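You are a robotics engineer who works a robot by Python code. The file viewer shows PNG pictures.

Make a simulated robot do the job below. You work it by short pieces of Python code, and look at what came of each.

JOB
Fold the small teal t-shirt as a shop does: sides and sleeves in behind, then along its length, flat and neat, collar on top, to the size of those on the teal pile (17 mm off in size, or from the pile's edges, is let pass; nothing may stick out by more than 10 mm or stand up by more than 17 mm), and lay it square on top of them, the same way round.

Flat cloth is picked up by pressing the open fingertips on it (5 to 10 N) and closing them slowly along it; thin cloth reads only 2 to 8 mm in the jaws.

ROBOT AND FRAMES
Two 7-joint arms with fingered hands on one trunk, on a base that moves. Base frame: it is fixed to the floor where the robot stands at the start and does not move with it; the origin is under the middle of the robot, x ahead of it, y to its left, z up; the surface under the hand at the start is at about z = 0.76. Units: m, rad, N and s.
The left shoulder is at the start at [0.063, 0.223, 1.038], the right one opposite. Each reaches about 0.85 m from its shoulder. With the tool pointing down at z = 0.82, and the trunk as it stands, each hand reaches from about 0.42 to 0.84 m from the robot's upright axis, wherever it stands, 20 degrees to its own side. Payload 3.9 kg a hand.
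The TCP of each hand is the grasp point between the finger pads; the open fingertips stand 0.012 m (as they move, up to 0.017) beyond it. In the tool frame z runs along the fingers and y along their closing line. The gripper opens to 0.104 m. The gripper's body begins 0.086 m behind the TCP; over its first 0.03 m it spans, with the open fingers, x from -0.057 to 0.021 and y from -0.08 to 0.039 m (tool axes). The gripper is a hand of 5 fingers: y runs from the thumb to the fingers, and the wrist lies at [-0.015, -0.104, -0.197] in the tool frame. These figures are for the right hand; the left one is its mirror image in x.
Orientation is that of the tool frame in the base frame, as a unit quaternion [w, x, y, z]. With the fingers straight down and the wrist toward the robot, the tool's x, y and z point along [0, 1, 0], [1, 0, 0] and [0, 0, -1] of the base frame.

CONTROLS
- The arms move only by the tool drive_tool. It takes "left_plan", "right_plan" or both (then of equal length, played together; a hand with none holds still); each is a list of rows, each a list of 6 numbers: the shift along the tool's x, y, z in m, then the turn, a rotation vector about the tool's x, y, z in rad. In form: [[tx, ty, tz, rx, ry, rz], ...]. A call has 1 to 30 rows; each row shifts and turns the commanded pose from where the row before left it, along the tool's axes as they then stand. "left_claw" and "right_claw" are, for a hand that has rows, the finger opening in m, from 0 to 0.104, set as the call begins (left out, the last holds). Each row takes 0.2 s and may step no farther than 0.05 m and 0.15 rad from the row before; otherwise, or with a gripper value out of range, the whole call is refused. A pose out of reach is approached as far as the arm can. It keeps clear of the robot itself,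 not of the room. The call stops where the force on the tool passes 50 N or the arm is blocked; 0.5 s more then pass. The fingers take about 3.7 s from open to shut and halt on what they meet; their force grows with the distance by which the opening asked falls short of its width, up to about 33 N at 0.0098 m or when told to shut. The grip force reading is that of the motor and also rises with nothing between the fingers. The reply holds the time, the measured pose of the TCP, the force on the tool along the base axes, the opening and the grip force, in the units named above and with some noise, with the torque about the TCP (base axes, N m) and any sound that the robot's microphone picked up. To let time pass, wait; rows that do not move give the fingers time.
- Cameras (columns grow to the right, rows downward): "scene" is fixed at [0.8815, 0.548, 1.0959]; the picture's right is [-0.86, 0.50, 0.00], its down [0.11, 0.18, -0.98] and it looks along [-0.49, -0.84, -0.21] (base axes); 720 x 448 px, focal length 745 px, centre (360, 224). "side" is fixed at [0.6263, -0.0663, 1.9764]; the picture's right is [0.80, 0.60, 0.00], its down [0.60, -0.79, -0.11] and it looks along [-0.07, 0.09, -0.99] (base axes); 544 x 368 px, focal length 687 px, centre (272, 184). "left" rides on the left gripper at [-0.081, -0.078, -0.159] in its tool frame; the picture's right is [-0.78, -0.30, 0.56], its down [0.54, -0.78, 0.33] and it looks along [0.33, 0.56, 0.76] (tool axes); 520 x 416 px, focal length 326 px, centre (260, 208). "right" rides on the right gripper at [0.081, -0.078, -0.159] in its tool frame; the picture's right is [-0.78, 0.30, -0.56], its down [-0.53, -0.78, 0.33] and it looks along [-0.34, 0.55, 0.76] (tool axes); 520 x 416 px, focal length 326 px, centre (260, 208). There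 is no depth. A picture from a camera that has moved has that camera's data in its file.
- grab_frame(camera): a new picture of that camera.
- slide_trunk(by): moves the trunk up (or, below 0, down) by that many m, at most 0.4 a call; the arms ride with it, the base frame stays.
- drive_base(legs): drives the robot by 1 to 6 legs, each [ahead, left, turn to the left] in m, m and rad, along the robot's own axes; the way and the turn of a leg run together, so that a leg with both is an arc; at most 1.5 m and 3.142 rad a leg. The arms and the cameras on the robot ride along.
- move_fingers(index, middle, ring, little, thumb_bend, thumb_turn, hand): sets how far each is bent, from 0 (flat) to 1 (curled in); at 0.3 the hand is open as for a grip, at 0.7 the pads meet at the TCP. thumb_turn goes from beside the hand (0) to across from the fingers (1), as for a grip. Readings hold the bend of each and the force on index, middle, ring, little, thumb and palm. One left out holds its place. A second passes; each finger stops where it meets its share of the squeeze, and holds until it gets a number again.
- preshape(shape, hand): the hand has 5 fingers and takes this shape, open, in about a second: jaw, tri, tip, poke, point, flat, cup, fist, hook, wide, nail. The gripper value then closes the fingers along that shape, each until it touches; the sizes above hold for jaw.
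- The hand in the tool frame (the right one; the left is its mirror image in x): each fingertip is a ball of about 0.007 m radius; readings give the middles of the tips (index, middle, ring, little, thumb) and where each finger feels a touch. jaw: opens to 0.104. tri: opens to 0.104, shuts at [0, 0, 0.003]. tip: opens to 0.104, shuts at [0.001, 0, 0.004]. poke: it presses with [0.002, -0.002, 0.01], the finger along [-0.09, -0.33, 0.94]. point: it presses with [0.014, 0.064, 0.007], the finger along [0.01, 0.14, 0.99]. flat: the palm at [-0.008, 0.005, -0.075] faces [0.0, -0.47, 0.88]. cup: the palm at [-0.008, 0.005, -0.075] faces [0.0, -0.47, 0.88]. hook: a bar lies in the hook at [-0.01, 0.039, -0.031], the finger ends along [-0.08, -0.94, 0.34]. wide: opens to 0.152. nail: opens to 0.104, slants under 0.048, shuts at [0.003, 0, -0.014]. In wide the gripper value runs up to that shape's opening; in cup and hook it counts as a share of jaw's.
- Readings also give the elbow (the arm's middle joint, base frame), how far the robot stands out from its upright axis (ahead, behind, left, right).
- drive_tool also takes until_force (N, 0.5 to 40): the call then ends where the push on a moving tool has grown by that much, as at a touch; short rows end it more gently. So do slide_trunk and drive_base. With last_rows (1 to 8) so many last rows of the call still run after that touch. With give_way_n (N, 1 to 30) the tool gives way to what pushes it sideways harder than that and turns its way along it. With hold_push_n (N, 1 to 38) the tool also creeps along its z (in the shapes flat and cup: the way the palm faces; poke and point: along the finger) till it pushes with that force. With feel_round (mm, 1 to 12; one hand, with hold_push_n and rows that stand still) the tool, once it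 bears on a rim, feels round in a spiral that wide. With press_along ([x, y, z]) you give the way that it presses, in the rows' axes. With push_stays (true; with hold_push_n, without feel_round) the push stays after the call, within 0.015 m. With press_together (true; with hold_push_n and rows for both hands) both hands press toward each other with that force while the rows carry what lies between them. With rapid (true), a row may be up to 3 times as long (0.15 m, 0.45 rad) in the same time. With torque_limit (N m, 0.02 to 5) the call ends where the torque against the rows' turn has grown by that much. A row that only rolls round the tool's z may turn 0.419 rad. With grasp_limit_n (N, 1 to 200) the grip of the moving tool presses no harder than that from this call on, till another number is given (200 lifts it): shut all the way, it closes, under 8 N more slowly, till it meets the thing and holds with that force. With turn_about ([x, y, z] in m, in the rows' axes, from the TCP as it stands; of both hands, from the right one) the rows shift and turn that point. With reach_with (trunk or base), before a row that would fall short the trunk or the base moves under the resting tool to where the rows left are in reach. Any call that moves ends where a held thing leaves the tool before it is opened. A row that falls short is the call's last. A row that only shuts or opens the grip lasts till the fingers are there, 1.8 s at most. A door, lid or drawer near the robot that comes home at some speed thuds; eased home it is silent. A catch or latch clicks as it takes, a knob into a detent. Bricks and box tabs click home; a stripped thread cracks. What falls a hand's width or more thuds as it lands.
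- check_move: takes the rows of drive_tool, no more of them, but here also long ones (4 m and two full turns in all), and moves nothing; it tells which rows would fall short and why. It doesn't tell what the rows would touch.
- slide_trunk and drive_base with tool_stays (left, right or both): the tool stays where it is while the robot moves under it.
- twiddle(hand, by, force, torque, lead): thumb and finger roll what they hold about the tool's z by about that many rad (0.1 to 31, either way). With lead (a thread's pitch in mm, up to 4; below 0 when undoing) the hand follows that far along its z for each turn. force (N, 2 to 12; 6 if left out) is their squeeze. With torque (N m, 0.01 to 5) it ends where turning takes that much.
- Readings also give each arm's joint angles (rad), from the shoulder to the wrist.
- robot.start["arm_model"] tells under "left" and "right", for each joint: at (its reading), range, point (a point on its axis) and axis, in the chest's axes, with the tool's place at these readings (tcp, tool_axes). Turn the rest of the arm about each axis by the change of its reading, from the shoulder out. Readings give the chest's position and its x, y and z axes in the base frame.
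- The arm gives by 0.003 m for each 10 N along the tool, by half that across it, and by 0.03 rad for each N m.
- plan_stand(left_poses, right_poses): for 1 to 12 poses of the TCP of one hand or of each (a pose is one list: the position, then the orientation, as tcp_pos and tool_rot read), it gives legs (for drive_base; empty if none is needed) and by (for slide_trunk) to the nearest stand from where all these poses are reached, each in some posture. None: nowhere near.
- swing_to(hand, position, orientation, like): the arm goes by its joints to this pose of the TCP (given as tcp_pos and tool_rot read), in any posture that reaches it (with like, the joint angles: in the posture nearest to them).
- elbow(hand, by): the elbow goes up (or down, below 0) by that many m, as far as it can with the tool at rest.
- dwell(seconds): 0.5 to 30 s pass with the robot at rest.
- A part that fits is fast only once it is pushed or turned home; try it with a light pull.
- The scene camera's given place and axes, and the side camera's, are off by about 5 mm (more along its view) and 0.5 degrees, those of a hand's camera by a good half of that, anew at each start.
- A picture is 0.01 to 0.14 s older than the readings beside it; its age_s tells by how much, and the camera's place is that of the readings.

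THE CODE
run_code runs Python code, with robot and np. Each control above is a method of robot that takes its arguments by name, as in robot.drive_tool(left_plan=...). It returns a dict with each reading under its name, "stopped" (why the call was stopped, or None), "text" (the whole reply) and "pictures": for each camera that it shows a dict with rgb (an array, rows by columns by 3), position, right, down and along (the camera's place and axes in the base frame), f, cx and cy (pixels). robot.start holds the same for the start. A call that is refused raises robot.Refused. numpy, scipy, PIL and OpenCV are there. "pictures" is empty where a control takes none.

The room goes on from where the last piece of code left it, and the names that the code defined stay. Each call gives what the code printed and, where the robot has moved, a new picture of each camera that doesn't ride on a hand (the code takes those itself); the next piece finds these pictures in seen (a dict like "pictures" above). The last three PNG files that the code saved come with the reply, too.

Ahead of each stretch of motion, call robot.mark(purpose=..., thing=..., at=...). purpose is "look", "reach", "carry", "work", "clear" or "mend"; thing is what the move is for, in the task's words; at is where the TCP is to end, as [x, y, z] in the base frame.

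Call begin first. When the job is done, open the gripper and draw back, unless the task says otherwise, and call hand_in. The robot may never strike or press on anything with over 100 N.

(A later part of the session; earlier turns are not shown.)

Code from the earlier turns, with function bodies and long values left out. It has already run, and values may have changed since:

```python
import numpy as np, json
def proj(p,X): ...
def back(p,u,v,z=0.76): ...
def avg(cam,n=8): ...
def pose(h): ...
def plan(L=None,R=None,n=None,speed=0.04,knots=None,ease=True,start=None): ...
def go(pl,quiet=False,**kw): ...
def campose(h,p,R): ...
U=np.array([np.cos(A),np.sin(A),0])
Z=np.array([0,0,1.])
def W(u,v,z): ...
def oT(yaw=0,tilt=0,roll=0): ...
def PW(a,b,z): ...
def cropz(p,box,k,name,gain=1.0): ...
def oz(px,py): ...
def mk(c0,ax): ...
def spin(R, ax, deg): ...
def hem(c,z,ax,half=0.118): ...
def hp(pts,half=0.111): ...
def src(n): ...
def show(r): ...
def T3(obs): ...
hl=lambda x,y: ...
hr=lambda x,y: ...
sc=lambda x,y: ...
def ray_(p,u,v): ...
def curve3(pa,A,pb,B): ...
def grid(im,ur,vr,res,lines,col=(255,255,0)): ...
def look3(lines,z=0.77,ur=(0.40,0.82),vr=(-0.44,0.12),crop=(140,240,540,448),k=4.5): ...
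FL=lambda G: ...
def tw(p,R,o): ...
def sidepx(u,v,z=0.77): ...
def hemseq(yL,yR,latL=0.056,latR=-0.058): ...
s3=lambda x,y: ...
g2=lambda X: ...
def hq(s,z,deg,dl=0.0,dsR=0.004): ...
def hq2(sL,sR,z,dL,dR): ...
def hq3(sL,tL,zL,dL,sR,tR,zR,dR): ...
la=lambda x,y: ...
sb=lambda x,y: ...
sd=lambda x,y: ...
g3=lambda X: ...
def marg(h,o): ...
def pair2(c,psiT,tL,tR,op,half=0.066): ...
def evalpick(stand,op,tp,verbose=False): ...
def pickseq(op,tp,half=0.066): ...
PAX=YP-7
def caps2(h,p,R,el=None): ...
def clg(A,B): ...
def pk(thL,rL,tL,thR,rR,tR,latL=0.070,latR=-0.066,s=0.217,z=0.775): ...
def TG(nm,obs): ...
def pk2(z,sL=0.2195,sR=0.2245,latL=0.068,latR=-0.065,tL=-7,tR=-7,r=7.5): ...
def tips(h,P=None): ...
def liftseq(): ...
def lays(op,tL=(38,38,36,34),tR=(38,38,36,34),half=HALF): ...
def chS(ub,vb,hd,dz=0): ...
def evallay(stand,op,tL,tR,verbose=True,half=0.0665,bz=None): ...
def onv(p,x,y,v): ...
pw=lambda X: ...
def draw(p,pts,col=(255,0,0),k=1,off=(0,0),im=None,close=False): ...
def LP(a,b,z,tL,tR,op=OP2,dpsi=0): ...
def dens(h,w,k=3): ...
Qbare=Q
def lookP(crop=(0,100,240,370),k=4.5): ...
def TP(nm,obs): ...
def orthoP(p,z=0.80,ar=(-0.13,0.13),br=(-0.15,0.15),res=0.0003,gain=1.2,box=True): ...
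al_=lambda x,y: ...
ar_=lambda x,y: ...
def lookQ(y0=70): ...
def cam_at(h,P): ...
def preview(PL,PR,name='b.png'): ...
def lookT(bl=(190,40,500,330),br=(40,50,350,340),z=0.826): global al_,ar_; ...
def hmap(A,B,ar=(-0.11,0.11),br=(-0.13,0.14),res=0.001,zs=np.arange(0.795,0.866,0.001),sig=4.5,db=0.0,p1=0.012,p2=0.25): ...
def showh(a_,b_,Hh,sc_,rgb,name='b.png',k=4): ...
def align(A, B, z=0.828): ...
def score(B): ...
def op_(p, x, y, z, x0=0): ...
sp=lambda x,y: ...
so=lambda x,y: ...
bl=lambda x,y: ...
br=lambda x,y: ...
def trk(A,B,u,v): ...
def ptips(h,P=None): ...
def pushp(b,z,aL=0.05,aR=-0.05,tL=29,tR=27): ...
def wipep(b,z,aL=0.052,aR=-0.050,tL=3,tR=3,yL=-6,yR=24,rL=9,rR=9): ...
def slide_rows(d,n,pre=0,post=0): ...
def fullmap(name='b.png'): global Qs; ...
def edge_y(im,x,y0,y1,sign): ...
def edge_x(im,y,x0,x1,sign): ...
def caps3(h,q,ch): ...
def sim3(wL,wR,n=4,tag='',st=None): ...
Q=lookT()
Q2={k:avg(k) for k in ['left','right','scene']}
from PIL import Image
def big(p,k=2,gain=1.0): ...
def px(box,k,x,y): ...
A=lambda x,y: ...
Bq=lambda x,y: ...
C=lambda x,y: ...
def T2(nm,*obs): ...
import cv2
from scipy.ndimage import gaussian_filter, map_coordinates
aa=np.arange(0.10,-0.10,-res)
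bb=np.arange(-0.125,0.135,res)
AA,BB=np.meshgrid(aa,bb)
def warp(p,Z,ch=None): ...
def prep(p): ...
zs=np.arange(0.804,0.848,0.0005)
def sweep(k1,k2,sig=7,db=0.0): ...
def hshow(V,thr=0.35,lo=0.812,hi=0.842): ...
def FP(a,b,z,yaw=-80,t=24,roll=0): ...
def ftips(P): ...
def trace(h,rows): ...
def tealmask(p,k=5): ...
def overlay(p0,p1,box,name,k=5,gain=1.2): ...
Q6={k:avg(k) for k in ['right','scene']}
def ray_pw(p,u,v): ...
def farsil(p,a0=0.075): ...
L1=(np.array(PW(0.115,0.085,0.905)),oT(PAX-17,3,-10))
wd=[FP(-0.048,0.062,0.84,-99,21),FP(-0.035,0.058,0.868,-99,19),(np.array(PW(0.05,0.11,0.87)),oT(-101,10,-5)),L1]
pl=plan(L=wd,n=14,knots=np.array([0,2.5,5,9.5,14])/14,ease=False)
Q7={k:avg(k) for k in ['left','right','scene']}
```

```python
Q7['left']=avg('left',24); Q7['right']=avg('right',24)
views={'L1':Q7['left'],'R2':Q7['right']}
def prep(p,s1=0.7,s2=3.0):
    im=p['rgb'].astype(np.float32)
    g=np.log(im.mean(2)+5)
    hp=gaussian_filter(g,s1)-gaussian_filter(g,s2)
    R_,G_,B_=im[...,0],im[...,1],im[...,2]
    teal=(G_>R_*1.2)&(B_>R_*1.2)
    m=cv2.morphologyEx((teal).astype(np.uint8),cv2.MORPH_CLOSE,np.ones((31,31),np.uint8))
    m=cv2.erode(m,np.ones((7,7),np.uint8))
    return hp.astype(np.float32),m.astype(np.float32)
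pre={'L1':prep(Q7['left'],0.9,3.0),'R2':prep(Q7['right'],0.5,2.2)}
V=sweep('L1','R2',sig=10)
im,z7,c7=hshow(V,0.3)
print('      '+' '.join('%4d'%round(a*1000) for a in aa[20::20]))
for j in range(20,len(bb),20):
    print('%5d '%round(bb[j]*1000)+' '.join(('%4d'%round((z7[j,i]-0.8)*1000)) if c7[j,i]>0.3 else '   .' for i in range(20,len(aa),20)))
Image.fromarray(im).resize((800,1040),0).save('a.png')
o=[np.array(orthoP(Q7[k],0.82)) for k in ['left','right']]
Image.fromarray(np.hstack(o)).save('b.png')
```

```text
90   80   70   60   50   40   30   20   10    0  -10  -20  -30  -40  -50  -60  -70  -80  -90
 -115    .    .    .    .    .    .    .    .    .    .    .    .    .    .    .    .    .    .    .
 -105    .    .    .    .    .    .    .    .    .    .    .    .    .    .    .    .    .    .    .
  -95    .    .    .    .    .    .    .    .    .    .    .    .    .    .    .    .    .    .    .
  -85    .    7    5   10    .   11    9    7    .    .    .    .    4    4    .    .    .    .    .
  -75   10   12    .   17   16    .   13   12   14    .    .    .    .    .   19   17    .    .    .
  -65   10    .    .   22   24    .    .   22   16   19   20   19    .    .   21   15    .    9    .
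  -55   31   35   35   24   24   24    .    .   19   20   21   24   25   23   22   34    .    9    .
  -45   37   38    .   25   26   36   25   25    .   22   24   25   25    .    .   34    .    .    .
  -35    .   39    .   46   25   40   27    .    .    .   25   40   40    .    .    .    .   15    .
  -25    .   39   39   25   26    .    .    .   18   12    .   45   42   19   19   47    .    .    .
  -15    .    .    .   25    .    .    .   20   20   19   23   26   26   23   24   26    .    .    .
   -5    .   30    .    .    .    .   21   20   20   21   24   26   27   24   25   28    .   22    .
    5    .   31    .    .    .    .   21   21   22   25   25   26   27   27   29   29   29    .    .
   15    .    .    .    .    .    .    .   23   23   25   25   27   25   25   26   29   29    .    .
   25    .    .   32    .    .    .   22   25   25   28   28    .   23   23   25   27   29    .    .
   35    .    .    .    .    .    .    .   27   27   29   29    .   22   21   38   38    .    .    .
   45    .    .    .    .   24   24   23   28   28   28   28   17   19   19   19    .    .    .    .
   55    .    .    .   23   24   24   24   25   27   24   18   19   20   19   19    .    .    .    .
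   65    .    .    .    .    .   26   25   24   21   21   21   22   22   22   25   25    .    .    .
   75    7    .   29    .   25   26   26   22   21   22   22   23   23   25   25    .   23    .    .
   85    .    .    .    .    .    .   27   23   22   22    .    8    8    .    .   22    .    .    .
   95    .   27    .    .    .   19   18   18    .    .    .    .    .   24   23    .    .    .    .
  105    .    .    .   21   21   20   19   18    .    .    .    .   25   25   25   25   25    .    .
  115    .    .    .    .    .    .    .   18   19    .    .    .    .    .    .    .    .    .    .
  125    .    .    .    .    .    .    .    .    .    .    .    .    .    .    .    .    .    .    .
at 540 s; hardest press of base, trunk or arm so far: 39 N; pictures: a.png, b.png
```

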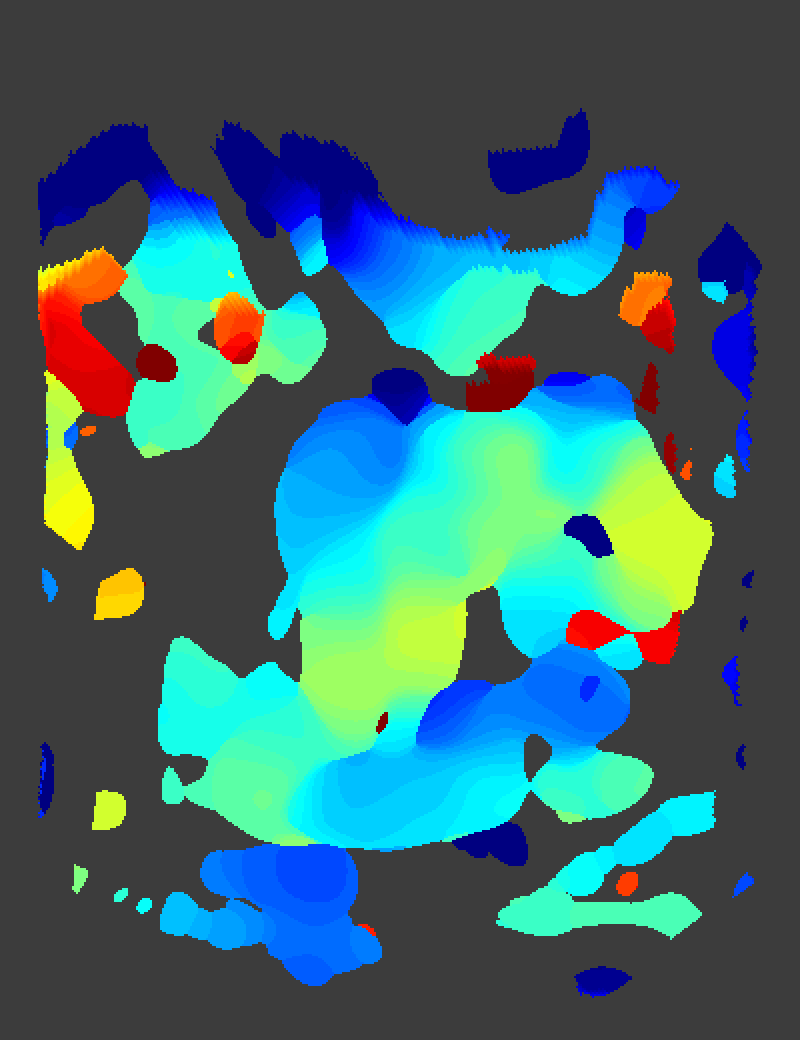

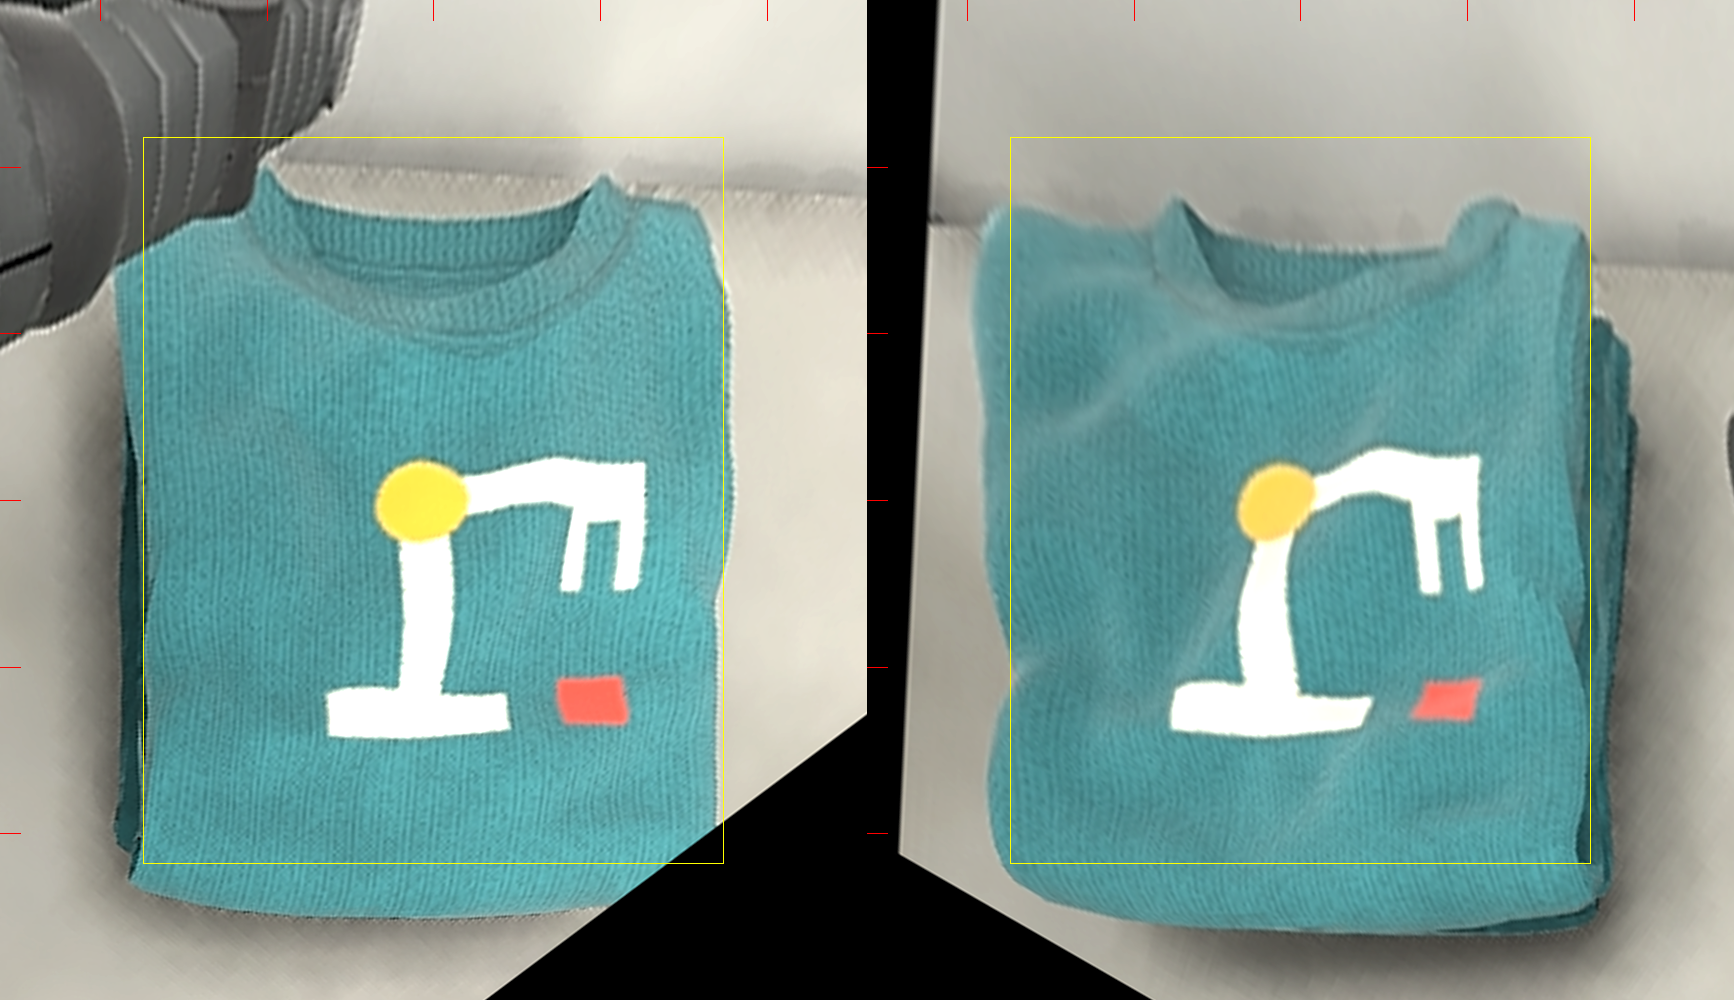

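```python
Ab=lambda x,y:px((190,30),4,x,y); Ar=lambda x,y:px((0,0),5,x,y)
cropz(Q7['left'],(240,60,360,170),10,'a.png',1.1)
cropz(Q7['right'],(200,30,300,130),10,'b.png',1.2)
def foldb(p,a_list,z=0.812,b0=0.09):
    m,im=tealmask(p,5); out=[]
    g=im.mean(2)
    for a in a_list:
        bs=np.arange(b0,0.15,0.0002); uv=np.array([proj(p,PW(a,b,z)) for b in bs])
        ok=(uv[:,0]>1)&(uv[:,0]<518)&(uv[:,1]>1)&(uv[:,1]<414)
        if not ok.all(): 
            bs=bs[ok]; uv=uv[ok]
        if len(bs)==0: out.append(None); continue
        mm=m[np.round((uv[:,1]+0.5)*5-0.5).astype(int),np.round((uv[:,0]+0.5)*5-0.5).astype(int)]
        k=np.where(mm==0)[0]; out.append(round(float(bs[k[0]])*1000,1) if len(k) else None)
    return out
al=[0.08,0.06,0.04,0.02,0,-0.02,-0.04,-0.06]
for nm,p in [('L before',Q['left']),('L now',Q7['left']),('R before',Q2['right']),('R now',Q7['right'])]:
    print(nm,np.round(pw(p['position']),3),foldb(p,al))
```

```text
L before [0.086 0.172 1.069] [116.2, 120.2, 122.2, 122.4, 122.2, 121.6, 120.2, None]
L now [0.093 0.183 1.07 ] [116.8, 120.8, 122.6, 123.4, 123.2, 122.6, 121.2, None]
R before [-0.15   0.243  1.033] [115.6, 120.0, 122.4, 123.0, 123.8, 125.0, 125.4, 125.6]
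R now [-0.15   0.244  1.033] [116.4, 121.2, 123.6, 124.6, 125.0, 126.0, 125.8, 126.0]
at 540 s; hardest press of base, trunk or arm so far: 39 N; pictures: a.png, b.png
```

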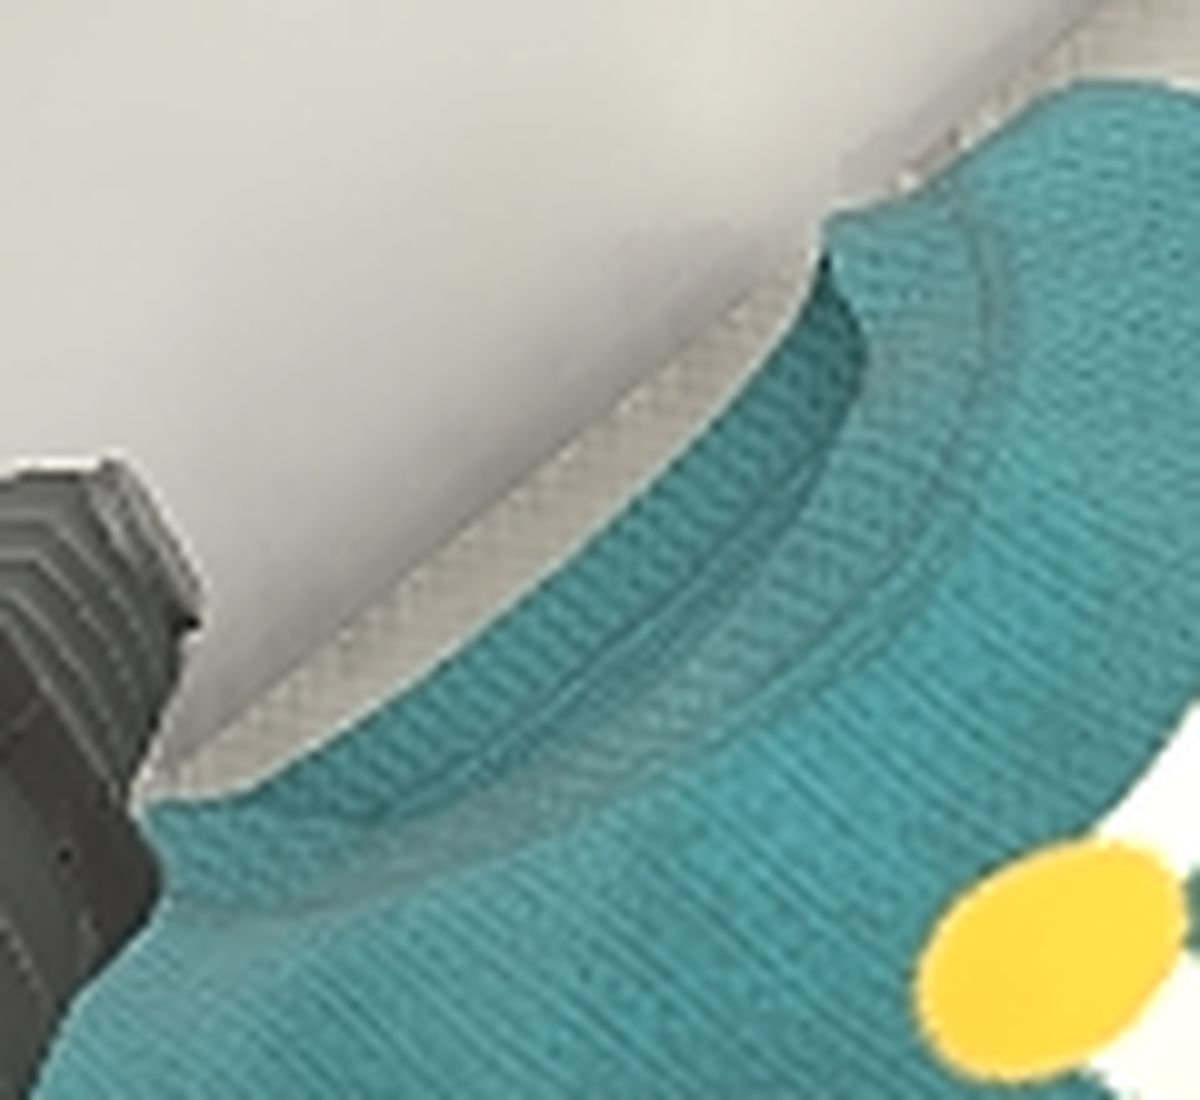

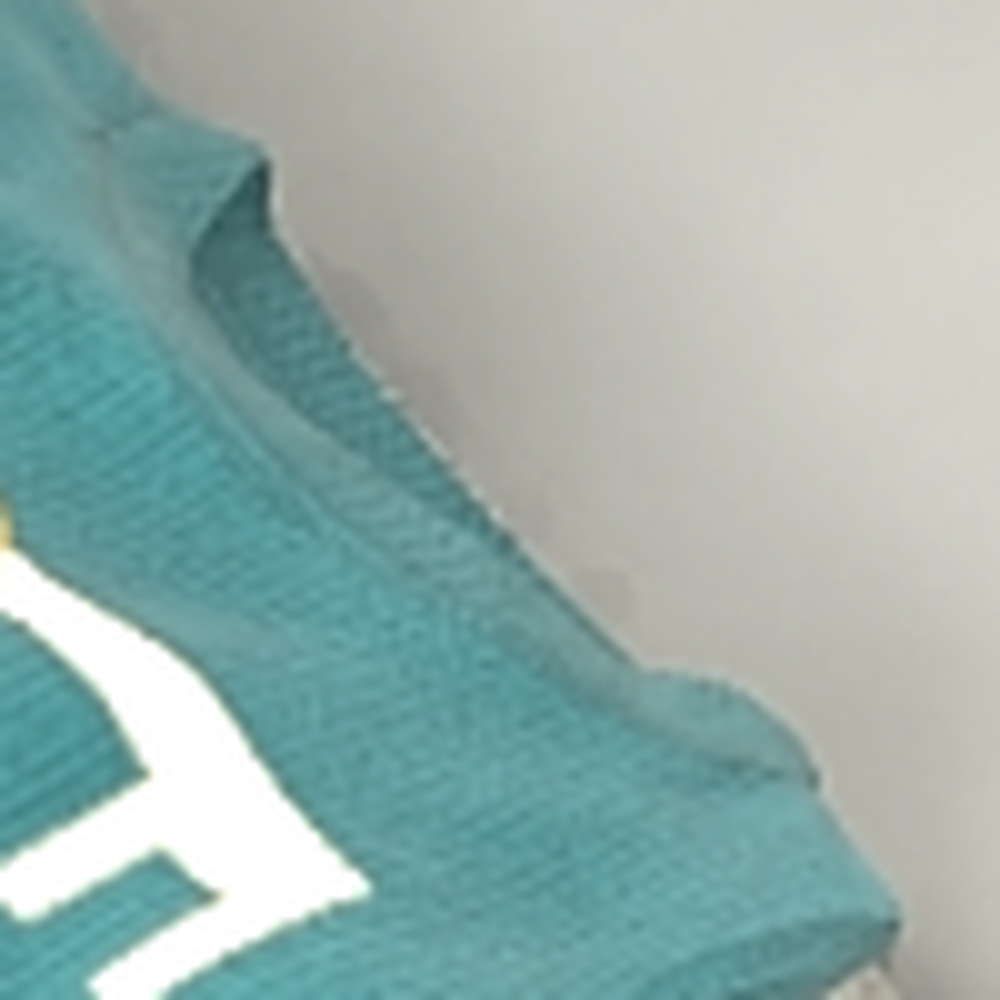

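```python
A7=lambda x,y:px((240,60),10,x,y); B7=lambda x,y:px((200,30),10,x,y)
T2('far tip now',(Q7['left'],A7(148,803)),(Q7['right'],B7(270,158)))
T2('far tip before',(Q['left'],C(372,820)),(Q2['right'],Bq(612,205)))
print('near tip now', pw(back(Q7['left'],*A7(830,215),0.807)), 'before',pw(back(Q['left'],*C(1022,272),0.8058)))
print('far tip now', pw(back(Q7['left'],*A7(148,803),0.8068)), 'before',pw(back(Q['left'],*C(372,820),0.8068)))
```

```text
far tip now pile [ 0.0483 -0.1146  0.8058] [[0.4, 0.8], [0.8, -0.4]]
far tip before pile [ 0.048  -0.1133  0.8065] [[0.3, 0.7], [0.6, -0.4]]
near tip now [-0.05884748 -0.11213112  0.807     ] before [-0.06164778 -0.10926797  0.8058    ]
far tip now [ 0.04809554 -0.11504062  0.8068    ] before [ 0.0476461  -0.11426565  0.8068    ]
at 540 s; hardest press of base, trunk or arm so far: 39 N; pictures: none, as the robot has not moved
```

```python
p0=robot.start['pictures']['side']
big(p0,3).save('a.png')
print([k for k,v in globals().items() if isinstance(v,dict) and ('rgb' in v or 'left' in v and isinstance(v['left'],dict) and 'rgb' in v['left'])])
```

```text
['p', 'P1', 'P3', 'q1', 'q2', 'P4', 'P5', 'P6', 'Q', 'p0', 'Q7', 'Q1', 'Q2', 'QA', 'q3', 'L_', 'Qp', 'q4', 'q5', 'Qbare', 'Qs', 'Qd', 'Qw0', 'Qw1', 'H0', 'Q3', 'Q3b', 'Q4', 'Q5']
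at 540 s; hardest press of base, trunk or arm so far: 39 N; pictures: a.png
```

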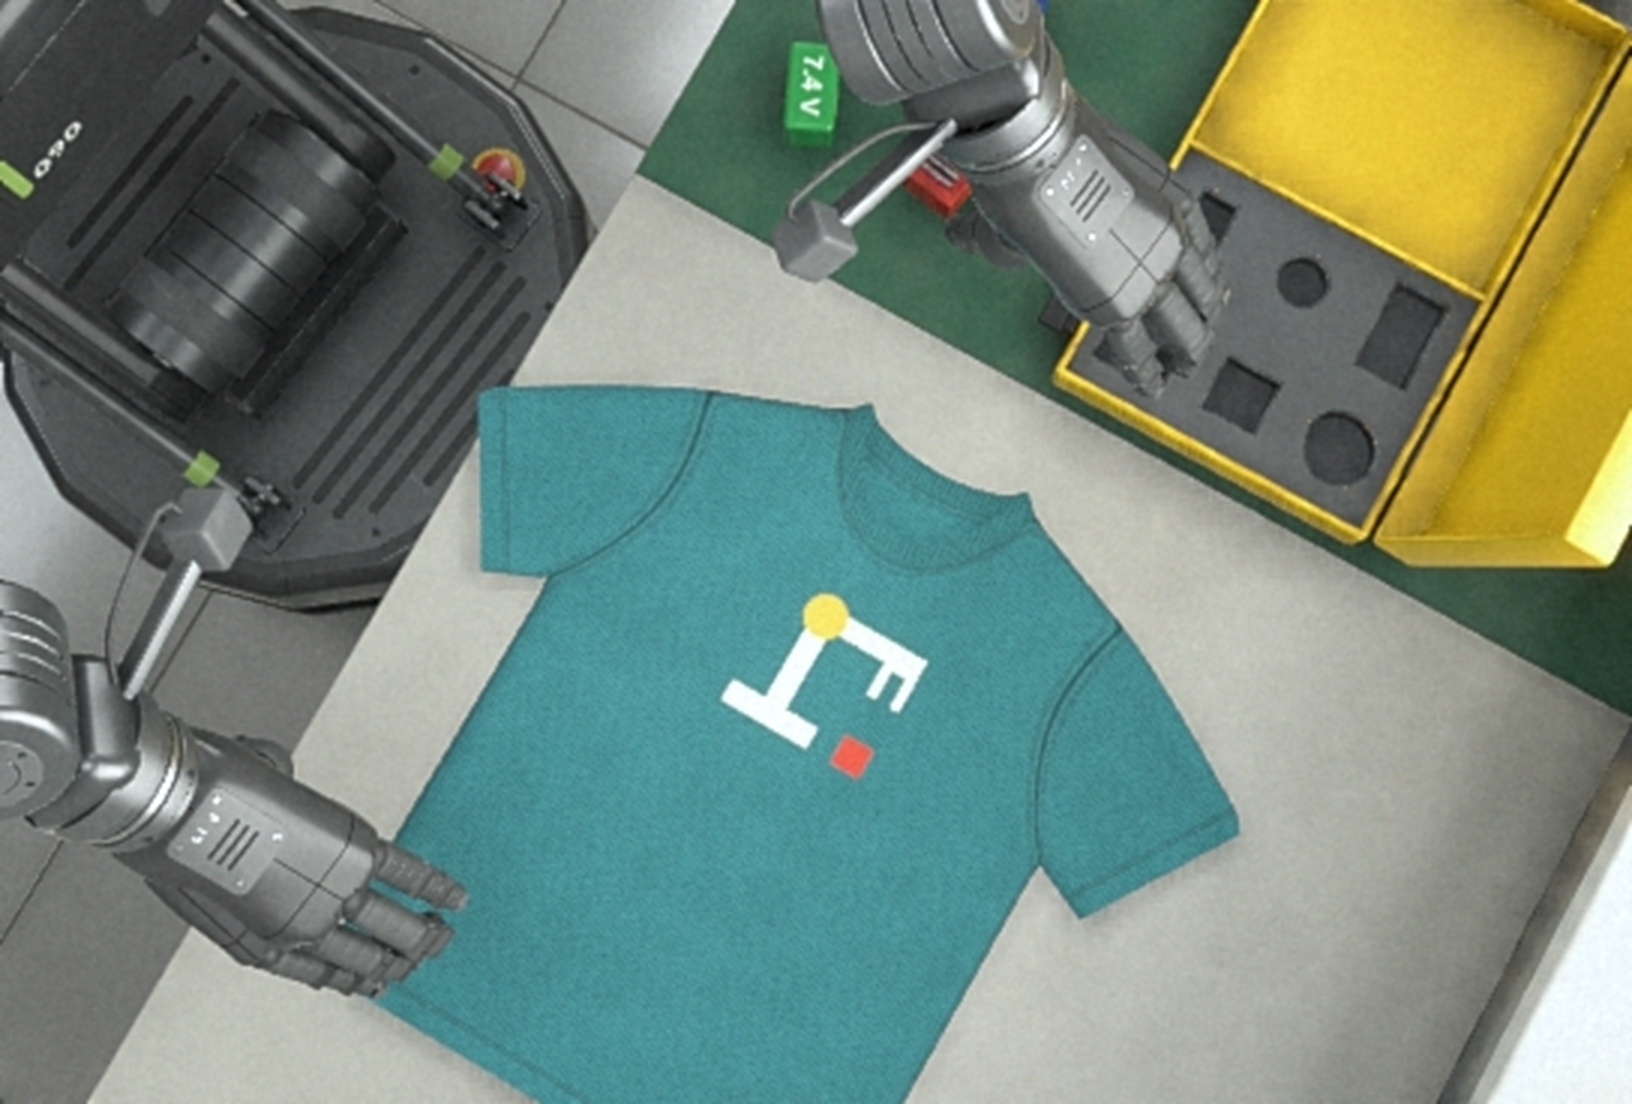

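```python
sc=1632/544
P_=lambda x,y:np.array(back(p0,(x+0.5)/3-0.5,(y+0.5)/3-0.5,0.764))
t1,t2=P_(872,404),P_(1028,493); h1,h2=P_(378,1003),P_(540,1100)
e=(t2-t1)/np.linalg.norm(t2-t1); n=np.array([-e[1],e[0],0])
print('tips',np.linalg.norm(t2-t1),'len',abs((h1-t1)@n),abs((h2-t1)@n))
print('width',np.linalg.norm(P_(548,577)-P_(1040,866)),'neck base',abs((P_(850,410)-t1)@n))
print({k:(np.round(pw(v['position']),3)) for k,v in Qbare.items()})
ims=[np.array(big(Qbare[k],2,1.1)) for k in ['left','right'] if k in Qbare]
Image.fromarray(np.hstack(ims)).save('a.png')
```

```text
tips 0.10698890812044615 len 0.447652931387225 0.44763400960474203
width 0.3348231462404461 neck base 0.009739974726895025
{'scene': array([0.285, 1.023, 1.096]), 'side': array([-0.085,  0.47 ,  1.976]), 'left': array([-0.065,  0.189,  1.139]), 'right': array([-0.116,  0.186,  1.143])}
at 540 s; hardest press of base, trunk or arm so far: 39 N; pictures: none, as the robot has not moved
```

```python
LE=(np.array(PW(0.115,0.19,0.95)),oT(-88,8,-10))
RE=(np.array(W(0.53,-0.44,0.92)),oT(-55,10,5))
sim3([LE],[RE])
def campose(h,P):
    p=Q7[h]; p0_,R0=pose(h); Rr=P[1]*R0.inv()
    q=dict(p); q['position']=P[0]+Rr.apply(np.array(p['position'])-p0_)
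    for k in ['right','down','along']: q[k]=Rr.apply(np.array(p[k]))
    return q
for h,P in [('left',LE),('right',RE)]:
    q=campose(h,P)
    print(h,[np.round(proj(q,PW(a,b,0.825))).tolist() for a,b in [(0.09,-0.09),(0.08,0.02),(0.09,0.12),(-0.09,0.12),(-0.09,-0.09)]])
print(ftips(LE))
pl=plan(L=[LE],R=[RE],n=8)
print(robot.check_move(**pl)['text'][:100])
```

```text
Traceback (most recent call last):
  File "code268", line 2, in <module>
    RE=(np.array(W(0.53,-0.44,0.92)),oT(-55,10,5))
                 ~^^^^^^^^^^^^^^^^^
  File "code8", line 4, in W
    def W(u,v,z): return u*U+v*V+z*Z
                         ~~~^~~~
ValueError: operands could not be broadcast together with shapes (3,) (88,520,400)
at 540 s; hardest press of base, trunk or arm so far: 39 N; pictures: none, as the robot has not moved
```

```python
V=np.cross(Z,U); print(U,V,Z)
print(W(0.555,-0.485,0.875),pose('right')[0]); print(PW(0.115,0.085,0.905),pose('left')[0])
print((oT(PAX-17,3,-10)*pose('left')[1].inv()).magnitude(),(oT(-62,6,7)*pose('right')[1].inv()).magnitude())
LE=(np.array(PW(0.115,0.19,0.95)),oT(-88,8,-10))
RE=(np.array(W(0.53,-0.44,0.92)),oT(-55,10,5))
sim3([LE],[RE])
def campose(h,P):
    p=Q7[h]; p0_,R0=pose(h); Rr=P[1]*R0.inv()
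    q=dict(p); q['position']=P[0]+Rr.apply(np.array(p['position'])-p0_)
    for k in ['right','down','along']: q[k]=Rr.apply(np.array(p[k]))
    return q
for h,P in [('left',LE),('right',RE)]:
    q=campose(h,P)
    print(h,[np.round(proj(q,PW(a,b,0.825))).tolist() for a,b in [(0.09,-0.09),(0.08,0.02),(0.09,0.12),(-0.09,0.12),(-0.09,-0.09)]])
print(ftips(LE))
pl=plan(L=[LE],R=[RE],n=8)
print(robot.check_move(**pl)['text'][:100])
```

```text
[0.99254615 0.12186934 0.        ] [-0.12186934  0.99254615  0.        ] [0. 0. 1.]
[ 0.60996975 -0.4137474   0.875     ] [ 0.6094 -0.4139  0.8748]
[ 0.89676745 -0.40495959  0.905     ] [ 0.8976 -0.4051  0.9045]
0.006891181629586731 0.006032608249579061
 cl 0.121 upper cam at 0 
     l err 0.000 minmargin j6 0.55 q4min 0.73 elb zmin 1.030 (u 0.69) v[-0.18,-0.06] [ 1.7  0.9 -1.1  1.2  1.9 -1.3 -0.5] [ 0.69 -0.06  1.03] 
     r err 0.000 minmargin j6 0.12 q4min 1.99 elb zmin 1.126 (u 0.34) v[-0.66,-0.63] [ 2.1 -0.  -1.6  2.   1.2 -1.9  2.3] [ 0.35 -0.63  1.15]
left [[264.0, 133.0], [297.0, 179.0], [322.0, 248.0], [499.0, 152.0], [379.0, 61.0]]
right [[220.0, 55.0], [164.0, 61.0], [79.0, 55.0], [179.0, 193.0], [294.0, 148.0]]
[[0.104, 0.102, 0.985], [0.125, 0.092, 0.974], [0.146, 0.098, 0.977], [0.17, 0.122, 0.98], [0.076, 0.146, 1.009]]
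every row is in reach
left fingertips at the last pose, as now bent (base frame): [[0.882, -0.394, 0
at 540 s; hardest press of base, trunk or arm so far: 39 N; pictures: scene, side
```

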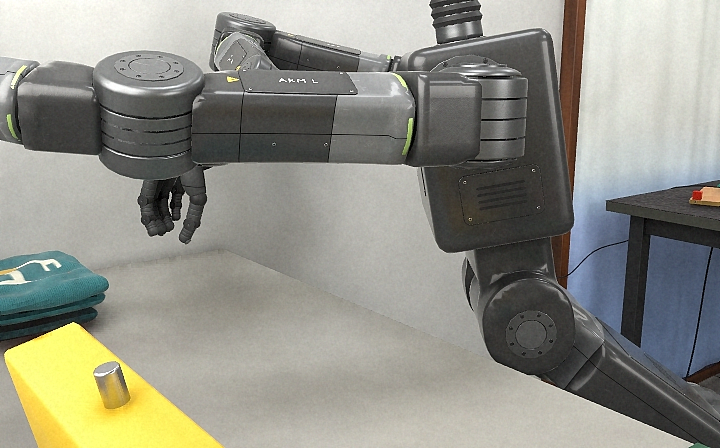

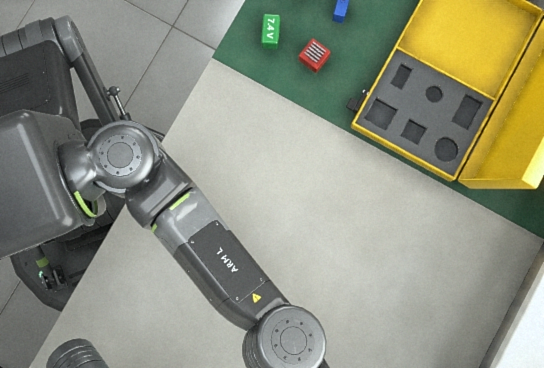

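```python
robot.mark(purpose='clear',thing='small teal t-shirt',at=[float(x) for x in LE[0]])
pl=plan(L=[LE],R=[RE],n=10)
r=go(pl,right_claw=0.09)
Q8={k:avg(k,16) for k in ['left','right','scene','side']}
cropz(Q8['left'],(230,30,520,280),4,'a.png',1.1)
cropz(Q8['right'],(50,20,320,230),5,'b.png',1.2)
views={'L1':Q7['left'],'L2':Q8['left'],'R1':Q7['right'],'R2':Q8['right']}
pre={'L1':prep(Q7['left'],0.8,3.0),'L2':prep(Q8['left'],0.6,2.3),'R1':prep(Q7['right'],0.6,2.4),'R2':prep(Q8['right'],0.5,2.0)}
vv={k:sweep(*k,sig=9) for k in [('L1','L2'),('L2','R2'),('L1','R2'),('L2','R1')]}
ims=[hshow(x,0.35)[0] for x in vv.values()]
Image.fromarray(np.hstack(ims)).save('c.png')
Vs=sum(np.clip(x,0,1)**2 for x in vv.values())
_,z8,c8=hshow(Vs,0.25)
print('      '+' '.join('%4d'%round(a*1000) for a in aa[20::20]))
for j in range(20,len(bb),20):
    print('%5d '%round(bb[j]*1000)+' '.join(('%4d'%round((z8[j,i]-0.8)*1000)) if c8[j,i]>0.25 else '   .' for i in range(20,len(aa),20)))
```

```text
t 542.8 stopped None
L T[ 0.832  -0.4058  0.9504] F[0.2 0.5 0. ] gap 0.0959 grip 0.0 elbowT [ 0.69 -0.06  1.03]
R T[ 0.5299 -0.4397  0.9201] F[0.  0.3 0.7] gap 0.0896 grip 0.1 elbowT [ 0.34 -0.63  1.18]
        90   80   70   60   50   40   30   20   10    0  -10  -20  -30  -40  -50  -60  -70  -80  -90
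 -115    .    .    .    .    .    .    .    .    .    .    .    .    .    .    .    .    .    .    .
 -105    .    .    .    .    .    .    .    .    .    .    .    .    .    .    .    .    .    .    .
  -95    .    .    .    4    4    .    4    .    .    .    .    .    .    .    .    .    .    .    .
  -85    .    7    9    8   11   12    8    5    6    7    8    .    .    .   18    .    .    .    .
  -75   11   11   17   15   16   12   14   13   12   13    .    .    .   19   18   20   19    .    .
  -65    .    .   25   21   22   20   18   23   16   18   17   19   25   26   20   22    .    .    .
  -55    .    .   28   25   26   23   21   25   20   20   22   24   28   27   25   24   26   11    .
  -45    .   31   27   24   24   36   24   25   27   28   26   29   28    4   27   25   27    .    .
  -35    .   31   28   24   25   41   27   27   28   29   26   26   10    9    9   25   26    .    .
  -25    .   32   29   26   26   26   27   27   26   14   26   27   19   19   18   26   27    .    .
  -15    .   33   34   26   27   28   26   20   20   22   23   25   27   26   25   26   28   21    5
   -5    .   33   31   32   31   29   21   21   20   23   24   26   27   24   27   28   29    .    .
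    5    .   34   34   32   33   29   22   21   22   25   25   26   30   29   29   29   29    .    .
   15    .   35   35   32   33   30   22   23   23   26   25   27   26   25   26   29   29    .    .
   25    .   35   32   32   32   29   25   25   25   28   27   30   23   23   25   27   29    .    .
   35    .   32   32   29   27   28   25   27   27   29   29   29   23   21   24   25   28    .    .
   45    .   29   28   24   25   24   25   28   28   28   28   23   19   19   19   22   26    .    .
   55    .   28   29   24   24   24   25   27   27   24   19   20   20   19   19   23   25    .    .
   65    .   31   30   27   27   26   25   25   23   22   21   22   22   23   25   25   25    .    .
   75    .   31   29   25   25   26   26   24   22   22   22   23   28   27   26   25   23    .    .
   85    .   31   29   26   22   21   28   29   22   23   25   27   28   27   23   22   23    .    .
   95    .   27   27   25   22   21   18   18   20   22   25   27   26   24   25   25   25    .    .
  105    .   26   25   23   21   20   19   19   21   22   24   24   25   25   25   25   25    .    .
  115    .   23   21   19   21   20   19   19   19   20   22   22   21   23    .   23    .    .    .
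  125    .    .    .    .    .    .    .    .    .    .    .    .    .    .   10    .    .    .    .
at 543 s; hardest press of base, trunk or arm so far: 39 N; pictures: scene, side, a.png, b.png, c.png
```

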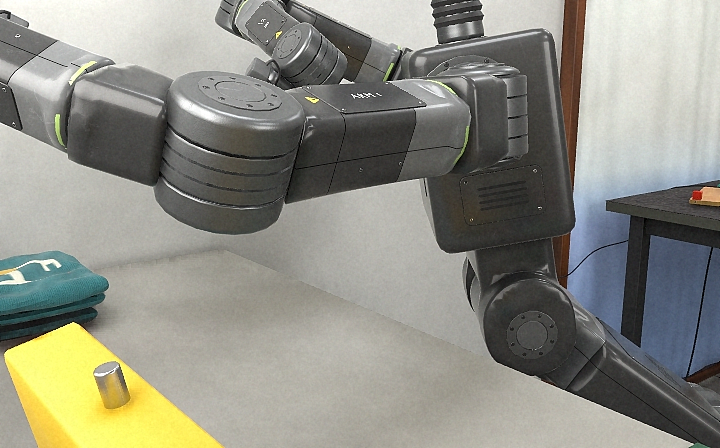

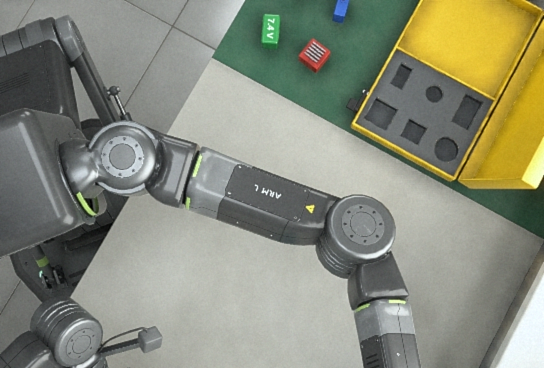

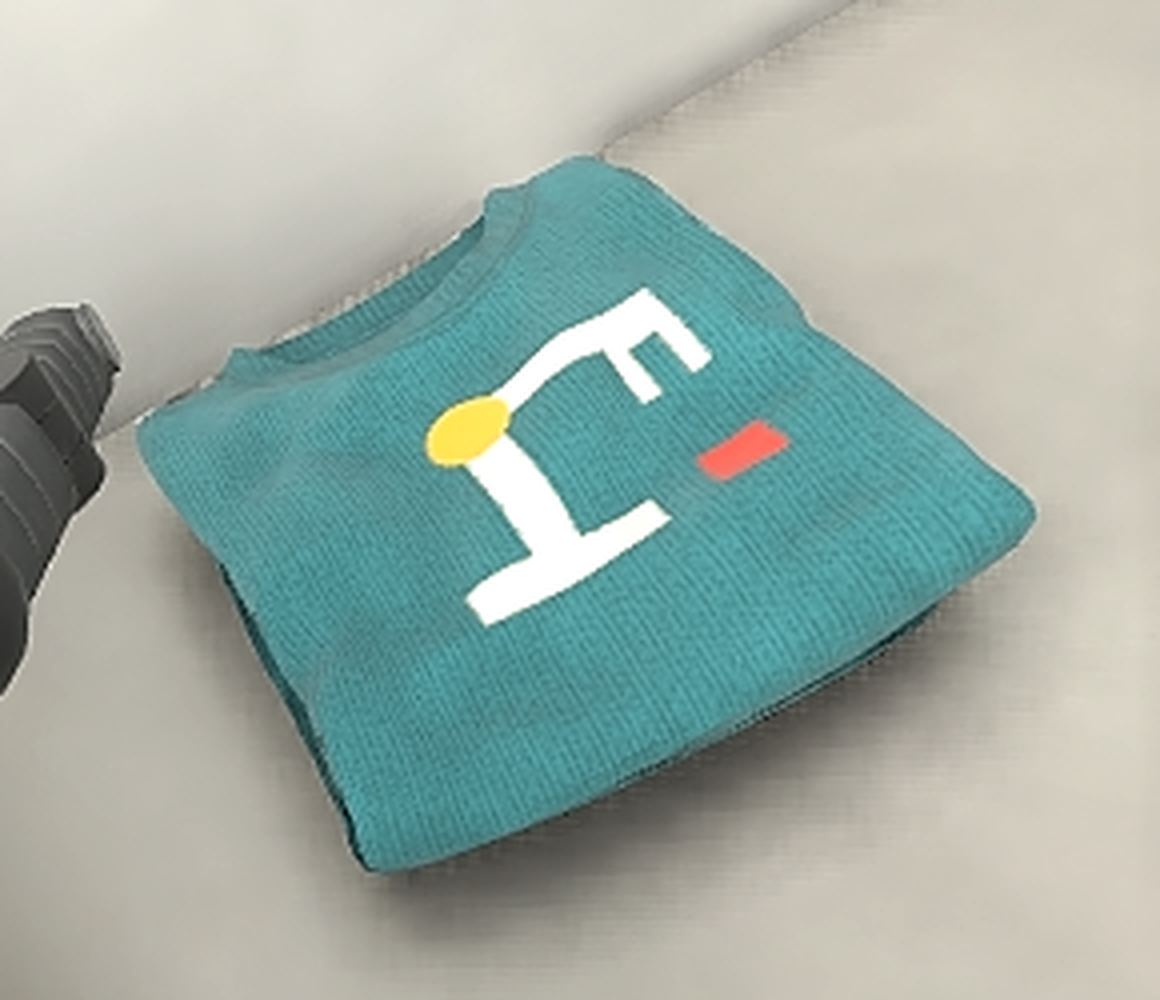

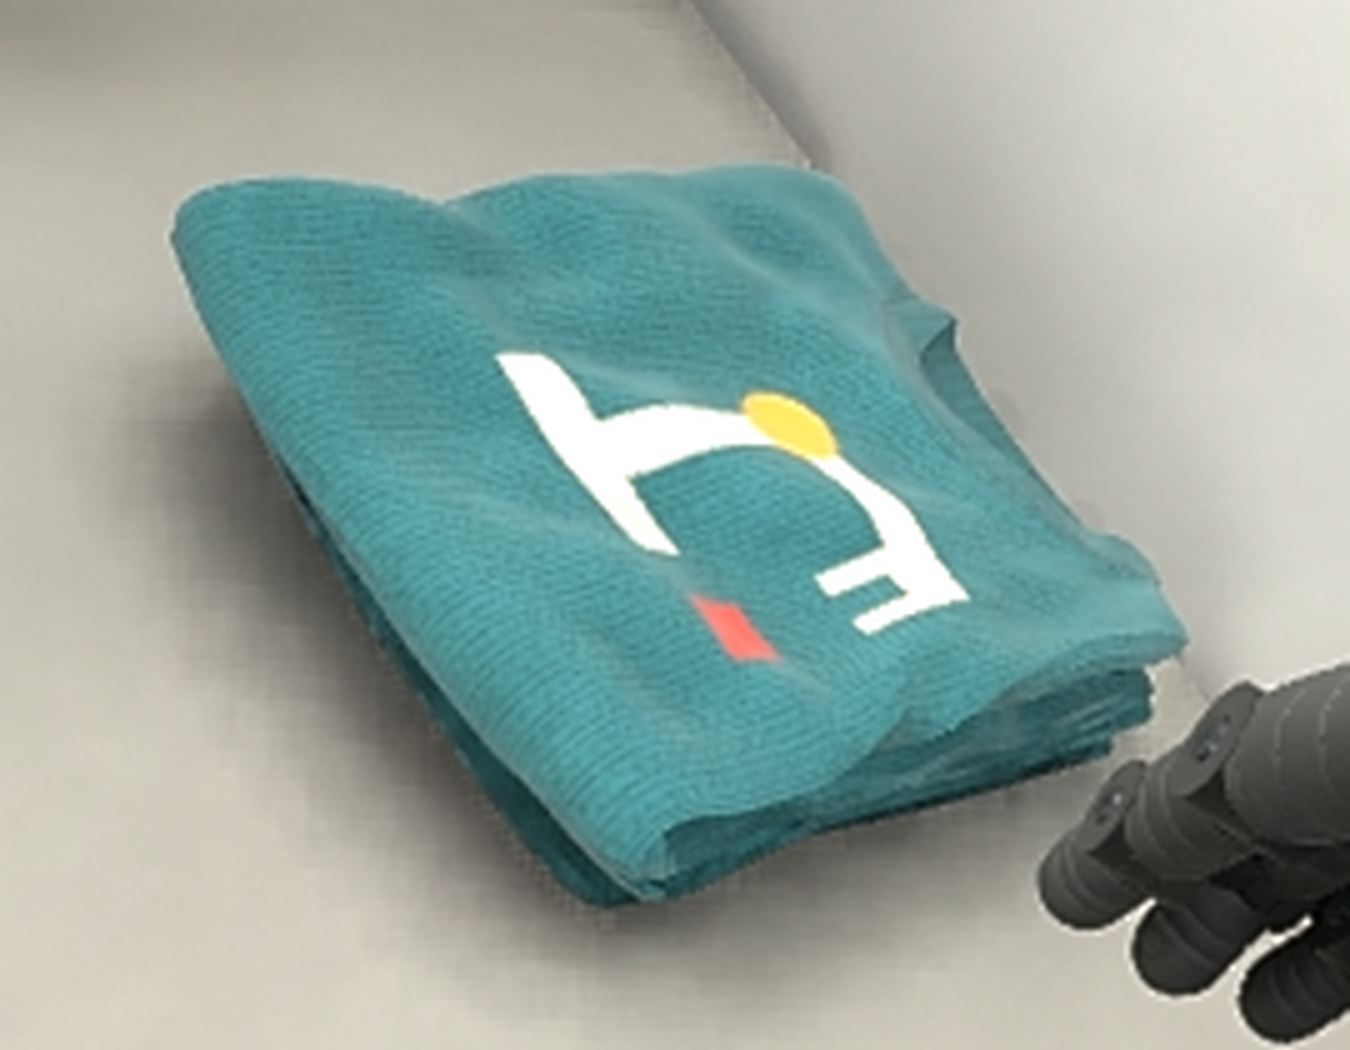

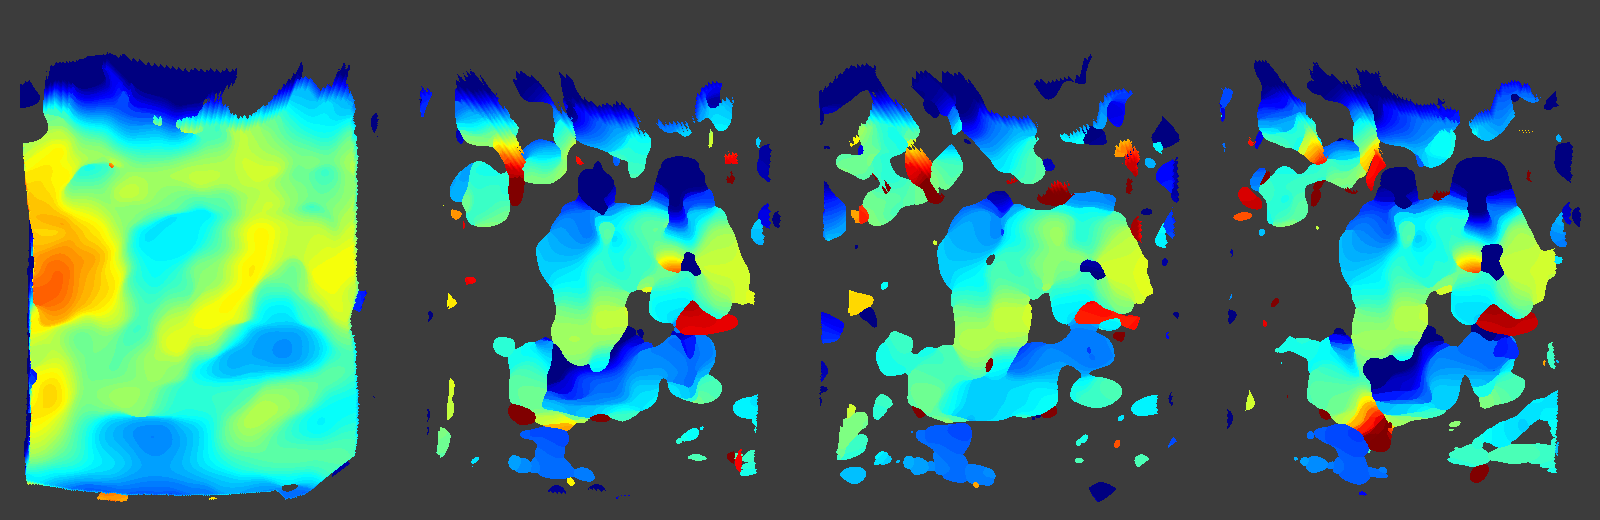

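```python
zz=zs[vv[('L1','L2')].argmax(0)]; cc=vv[('L1','L2')].max(0)
ok=(cc>0.5)&(AA<0.081)&(AA>-0.075)&(BB>-0.06)&(BB<0.11)
j,i=np.unravel_index(np.argmax(np.where(ok,gaussian_filter(zz,3),0)),zz.shape); print('peak',aa[i],bb[j],zz[j,i],'median',np.median(zz[ok]))
Pend=FP(0.071,0.012,0.812,-85,18)
we=[FP(0.085,0.04,0.90,-86,14),FP(0.071,0.013,0.853,-85,18),FP(0.071,0.012,0.834,-85,18)]
sim3(we+[Pend],[pose('right')]*4)
pl=plan(L=we,n=11,knots=np.array([0,5,9,11])/11,ease=False)
for P in trace('left',pl['left_plan']): print(ftips(P)[1],ftips(P)[4], round(clg(P,pose('right'))[0],3))
print(ftips(Pend))
print(robot.check_move(**pl)['text'][:100])
```

```text
peak 0.07749999999999999 0.02150000000000013 0.8354999999999966 median 0.8269999999999975
 cl 0.123 cam fing at 10 
     l err 0.000 minmargin j6 0.80 q4min 1.31 elb zmin 0.948 (u 0.67) v[-0.05,-0.04] [ 1.3  0.9 -1.3  1.5  1.6 -0.6 -0.4] [ 0.67 -0.05  0.95] 
     r err 0.000 minmargin j6 0.22 q4min 2.05 elb zmin 1.176 (u 0.34) v[-0.63,-0.63] [ 2.2 -0.  -1.7  2.   1.3 -1.8  2.4] [ 0.34 -0.63  1.18]
[0.114, 0.08, 0.957] [0.063, 0.134, 0.99] 0.18
[0.106, 0.069, 0.942] [0.053, 0.123, 0.971] 0.165
[0.098, 0.058, 0.927] [0.043, 0.112, 0.953] 0.154
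[0.091, 0.049, 0.913] [0.035, 0.103, 0.936] 0.147
[0.085, 0.04, 0.9] [0.027, 0.094, 0.92] 0.144
[0.08, 0.031, 0.887] [0.022, 0.085, 0.906] 0.141
[0.076, 0.022, 0.874] [0.018, 0.076, 0.893] 0.135
[0.072, 0.016, 0.863] [0.014, 0.07, 0.881] 0.127
[0.071, 0.013, 0.853] [0.013, 0.067, 0.87] 0.124
[0.071, 0.012, 0.843] [0.012, 0.066, 0.859] 0.123
[0.071, 0.012, 0.834] [0.013, 0.066, 0.851] 0.124
[[0.048, 0.021, 0.818], [0.071, 0.012, 0.812], [0.091, 0.02, 0.817], [0.112, 0.047, 0.819], [0.013, 0.066, 0.829]]
every row is in reach
left fingertips at the last pose, as now bent (base frame): [[0.843, -0.484, 0
at 543 s; hardest press of base, trunk or arm so far: 39 N; pictures: scene, side
```

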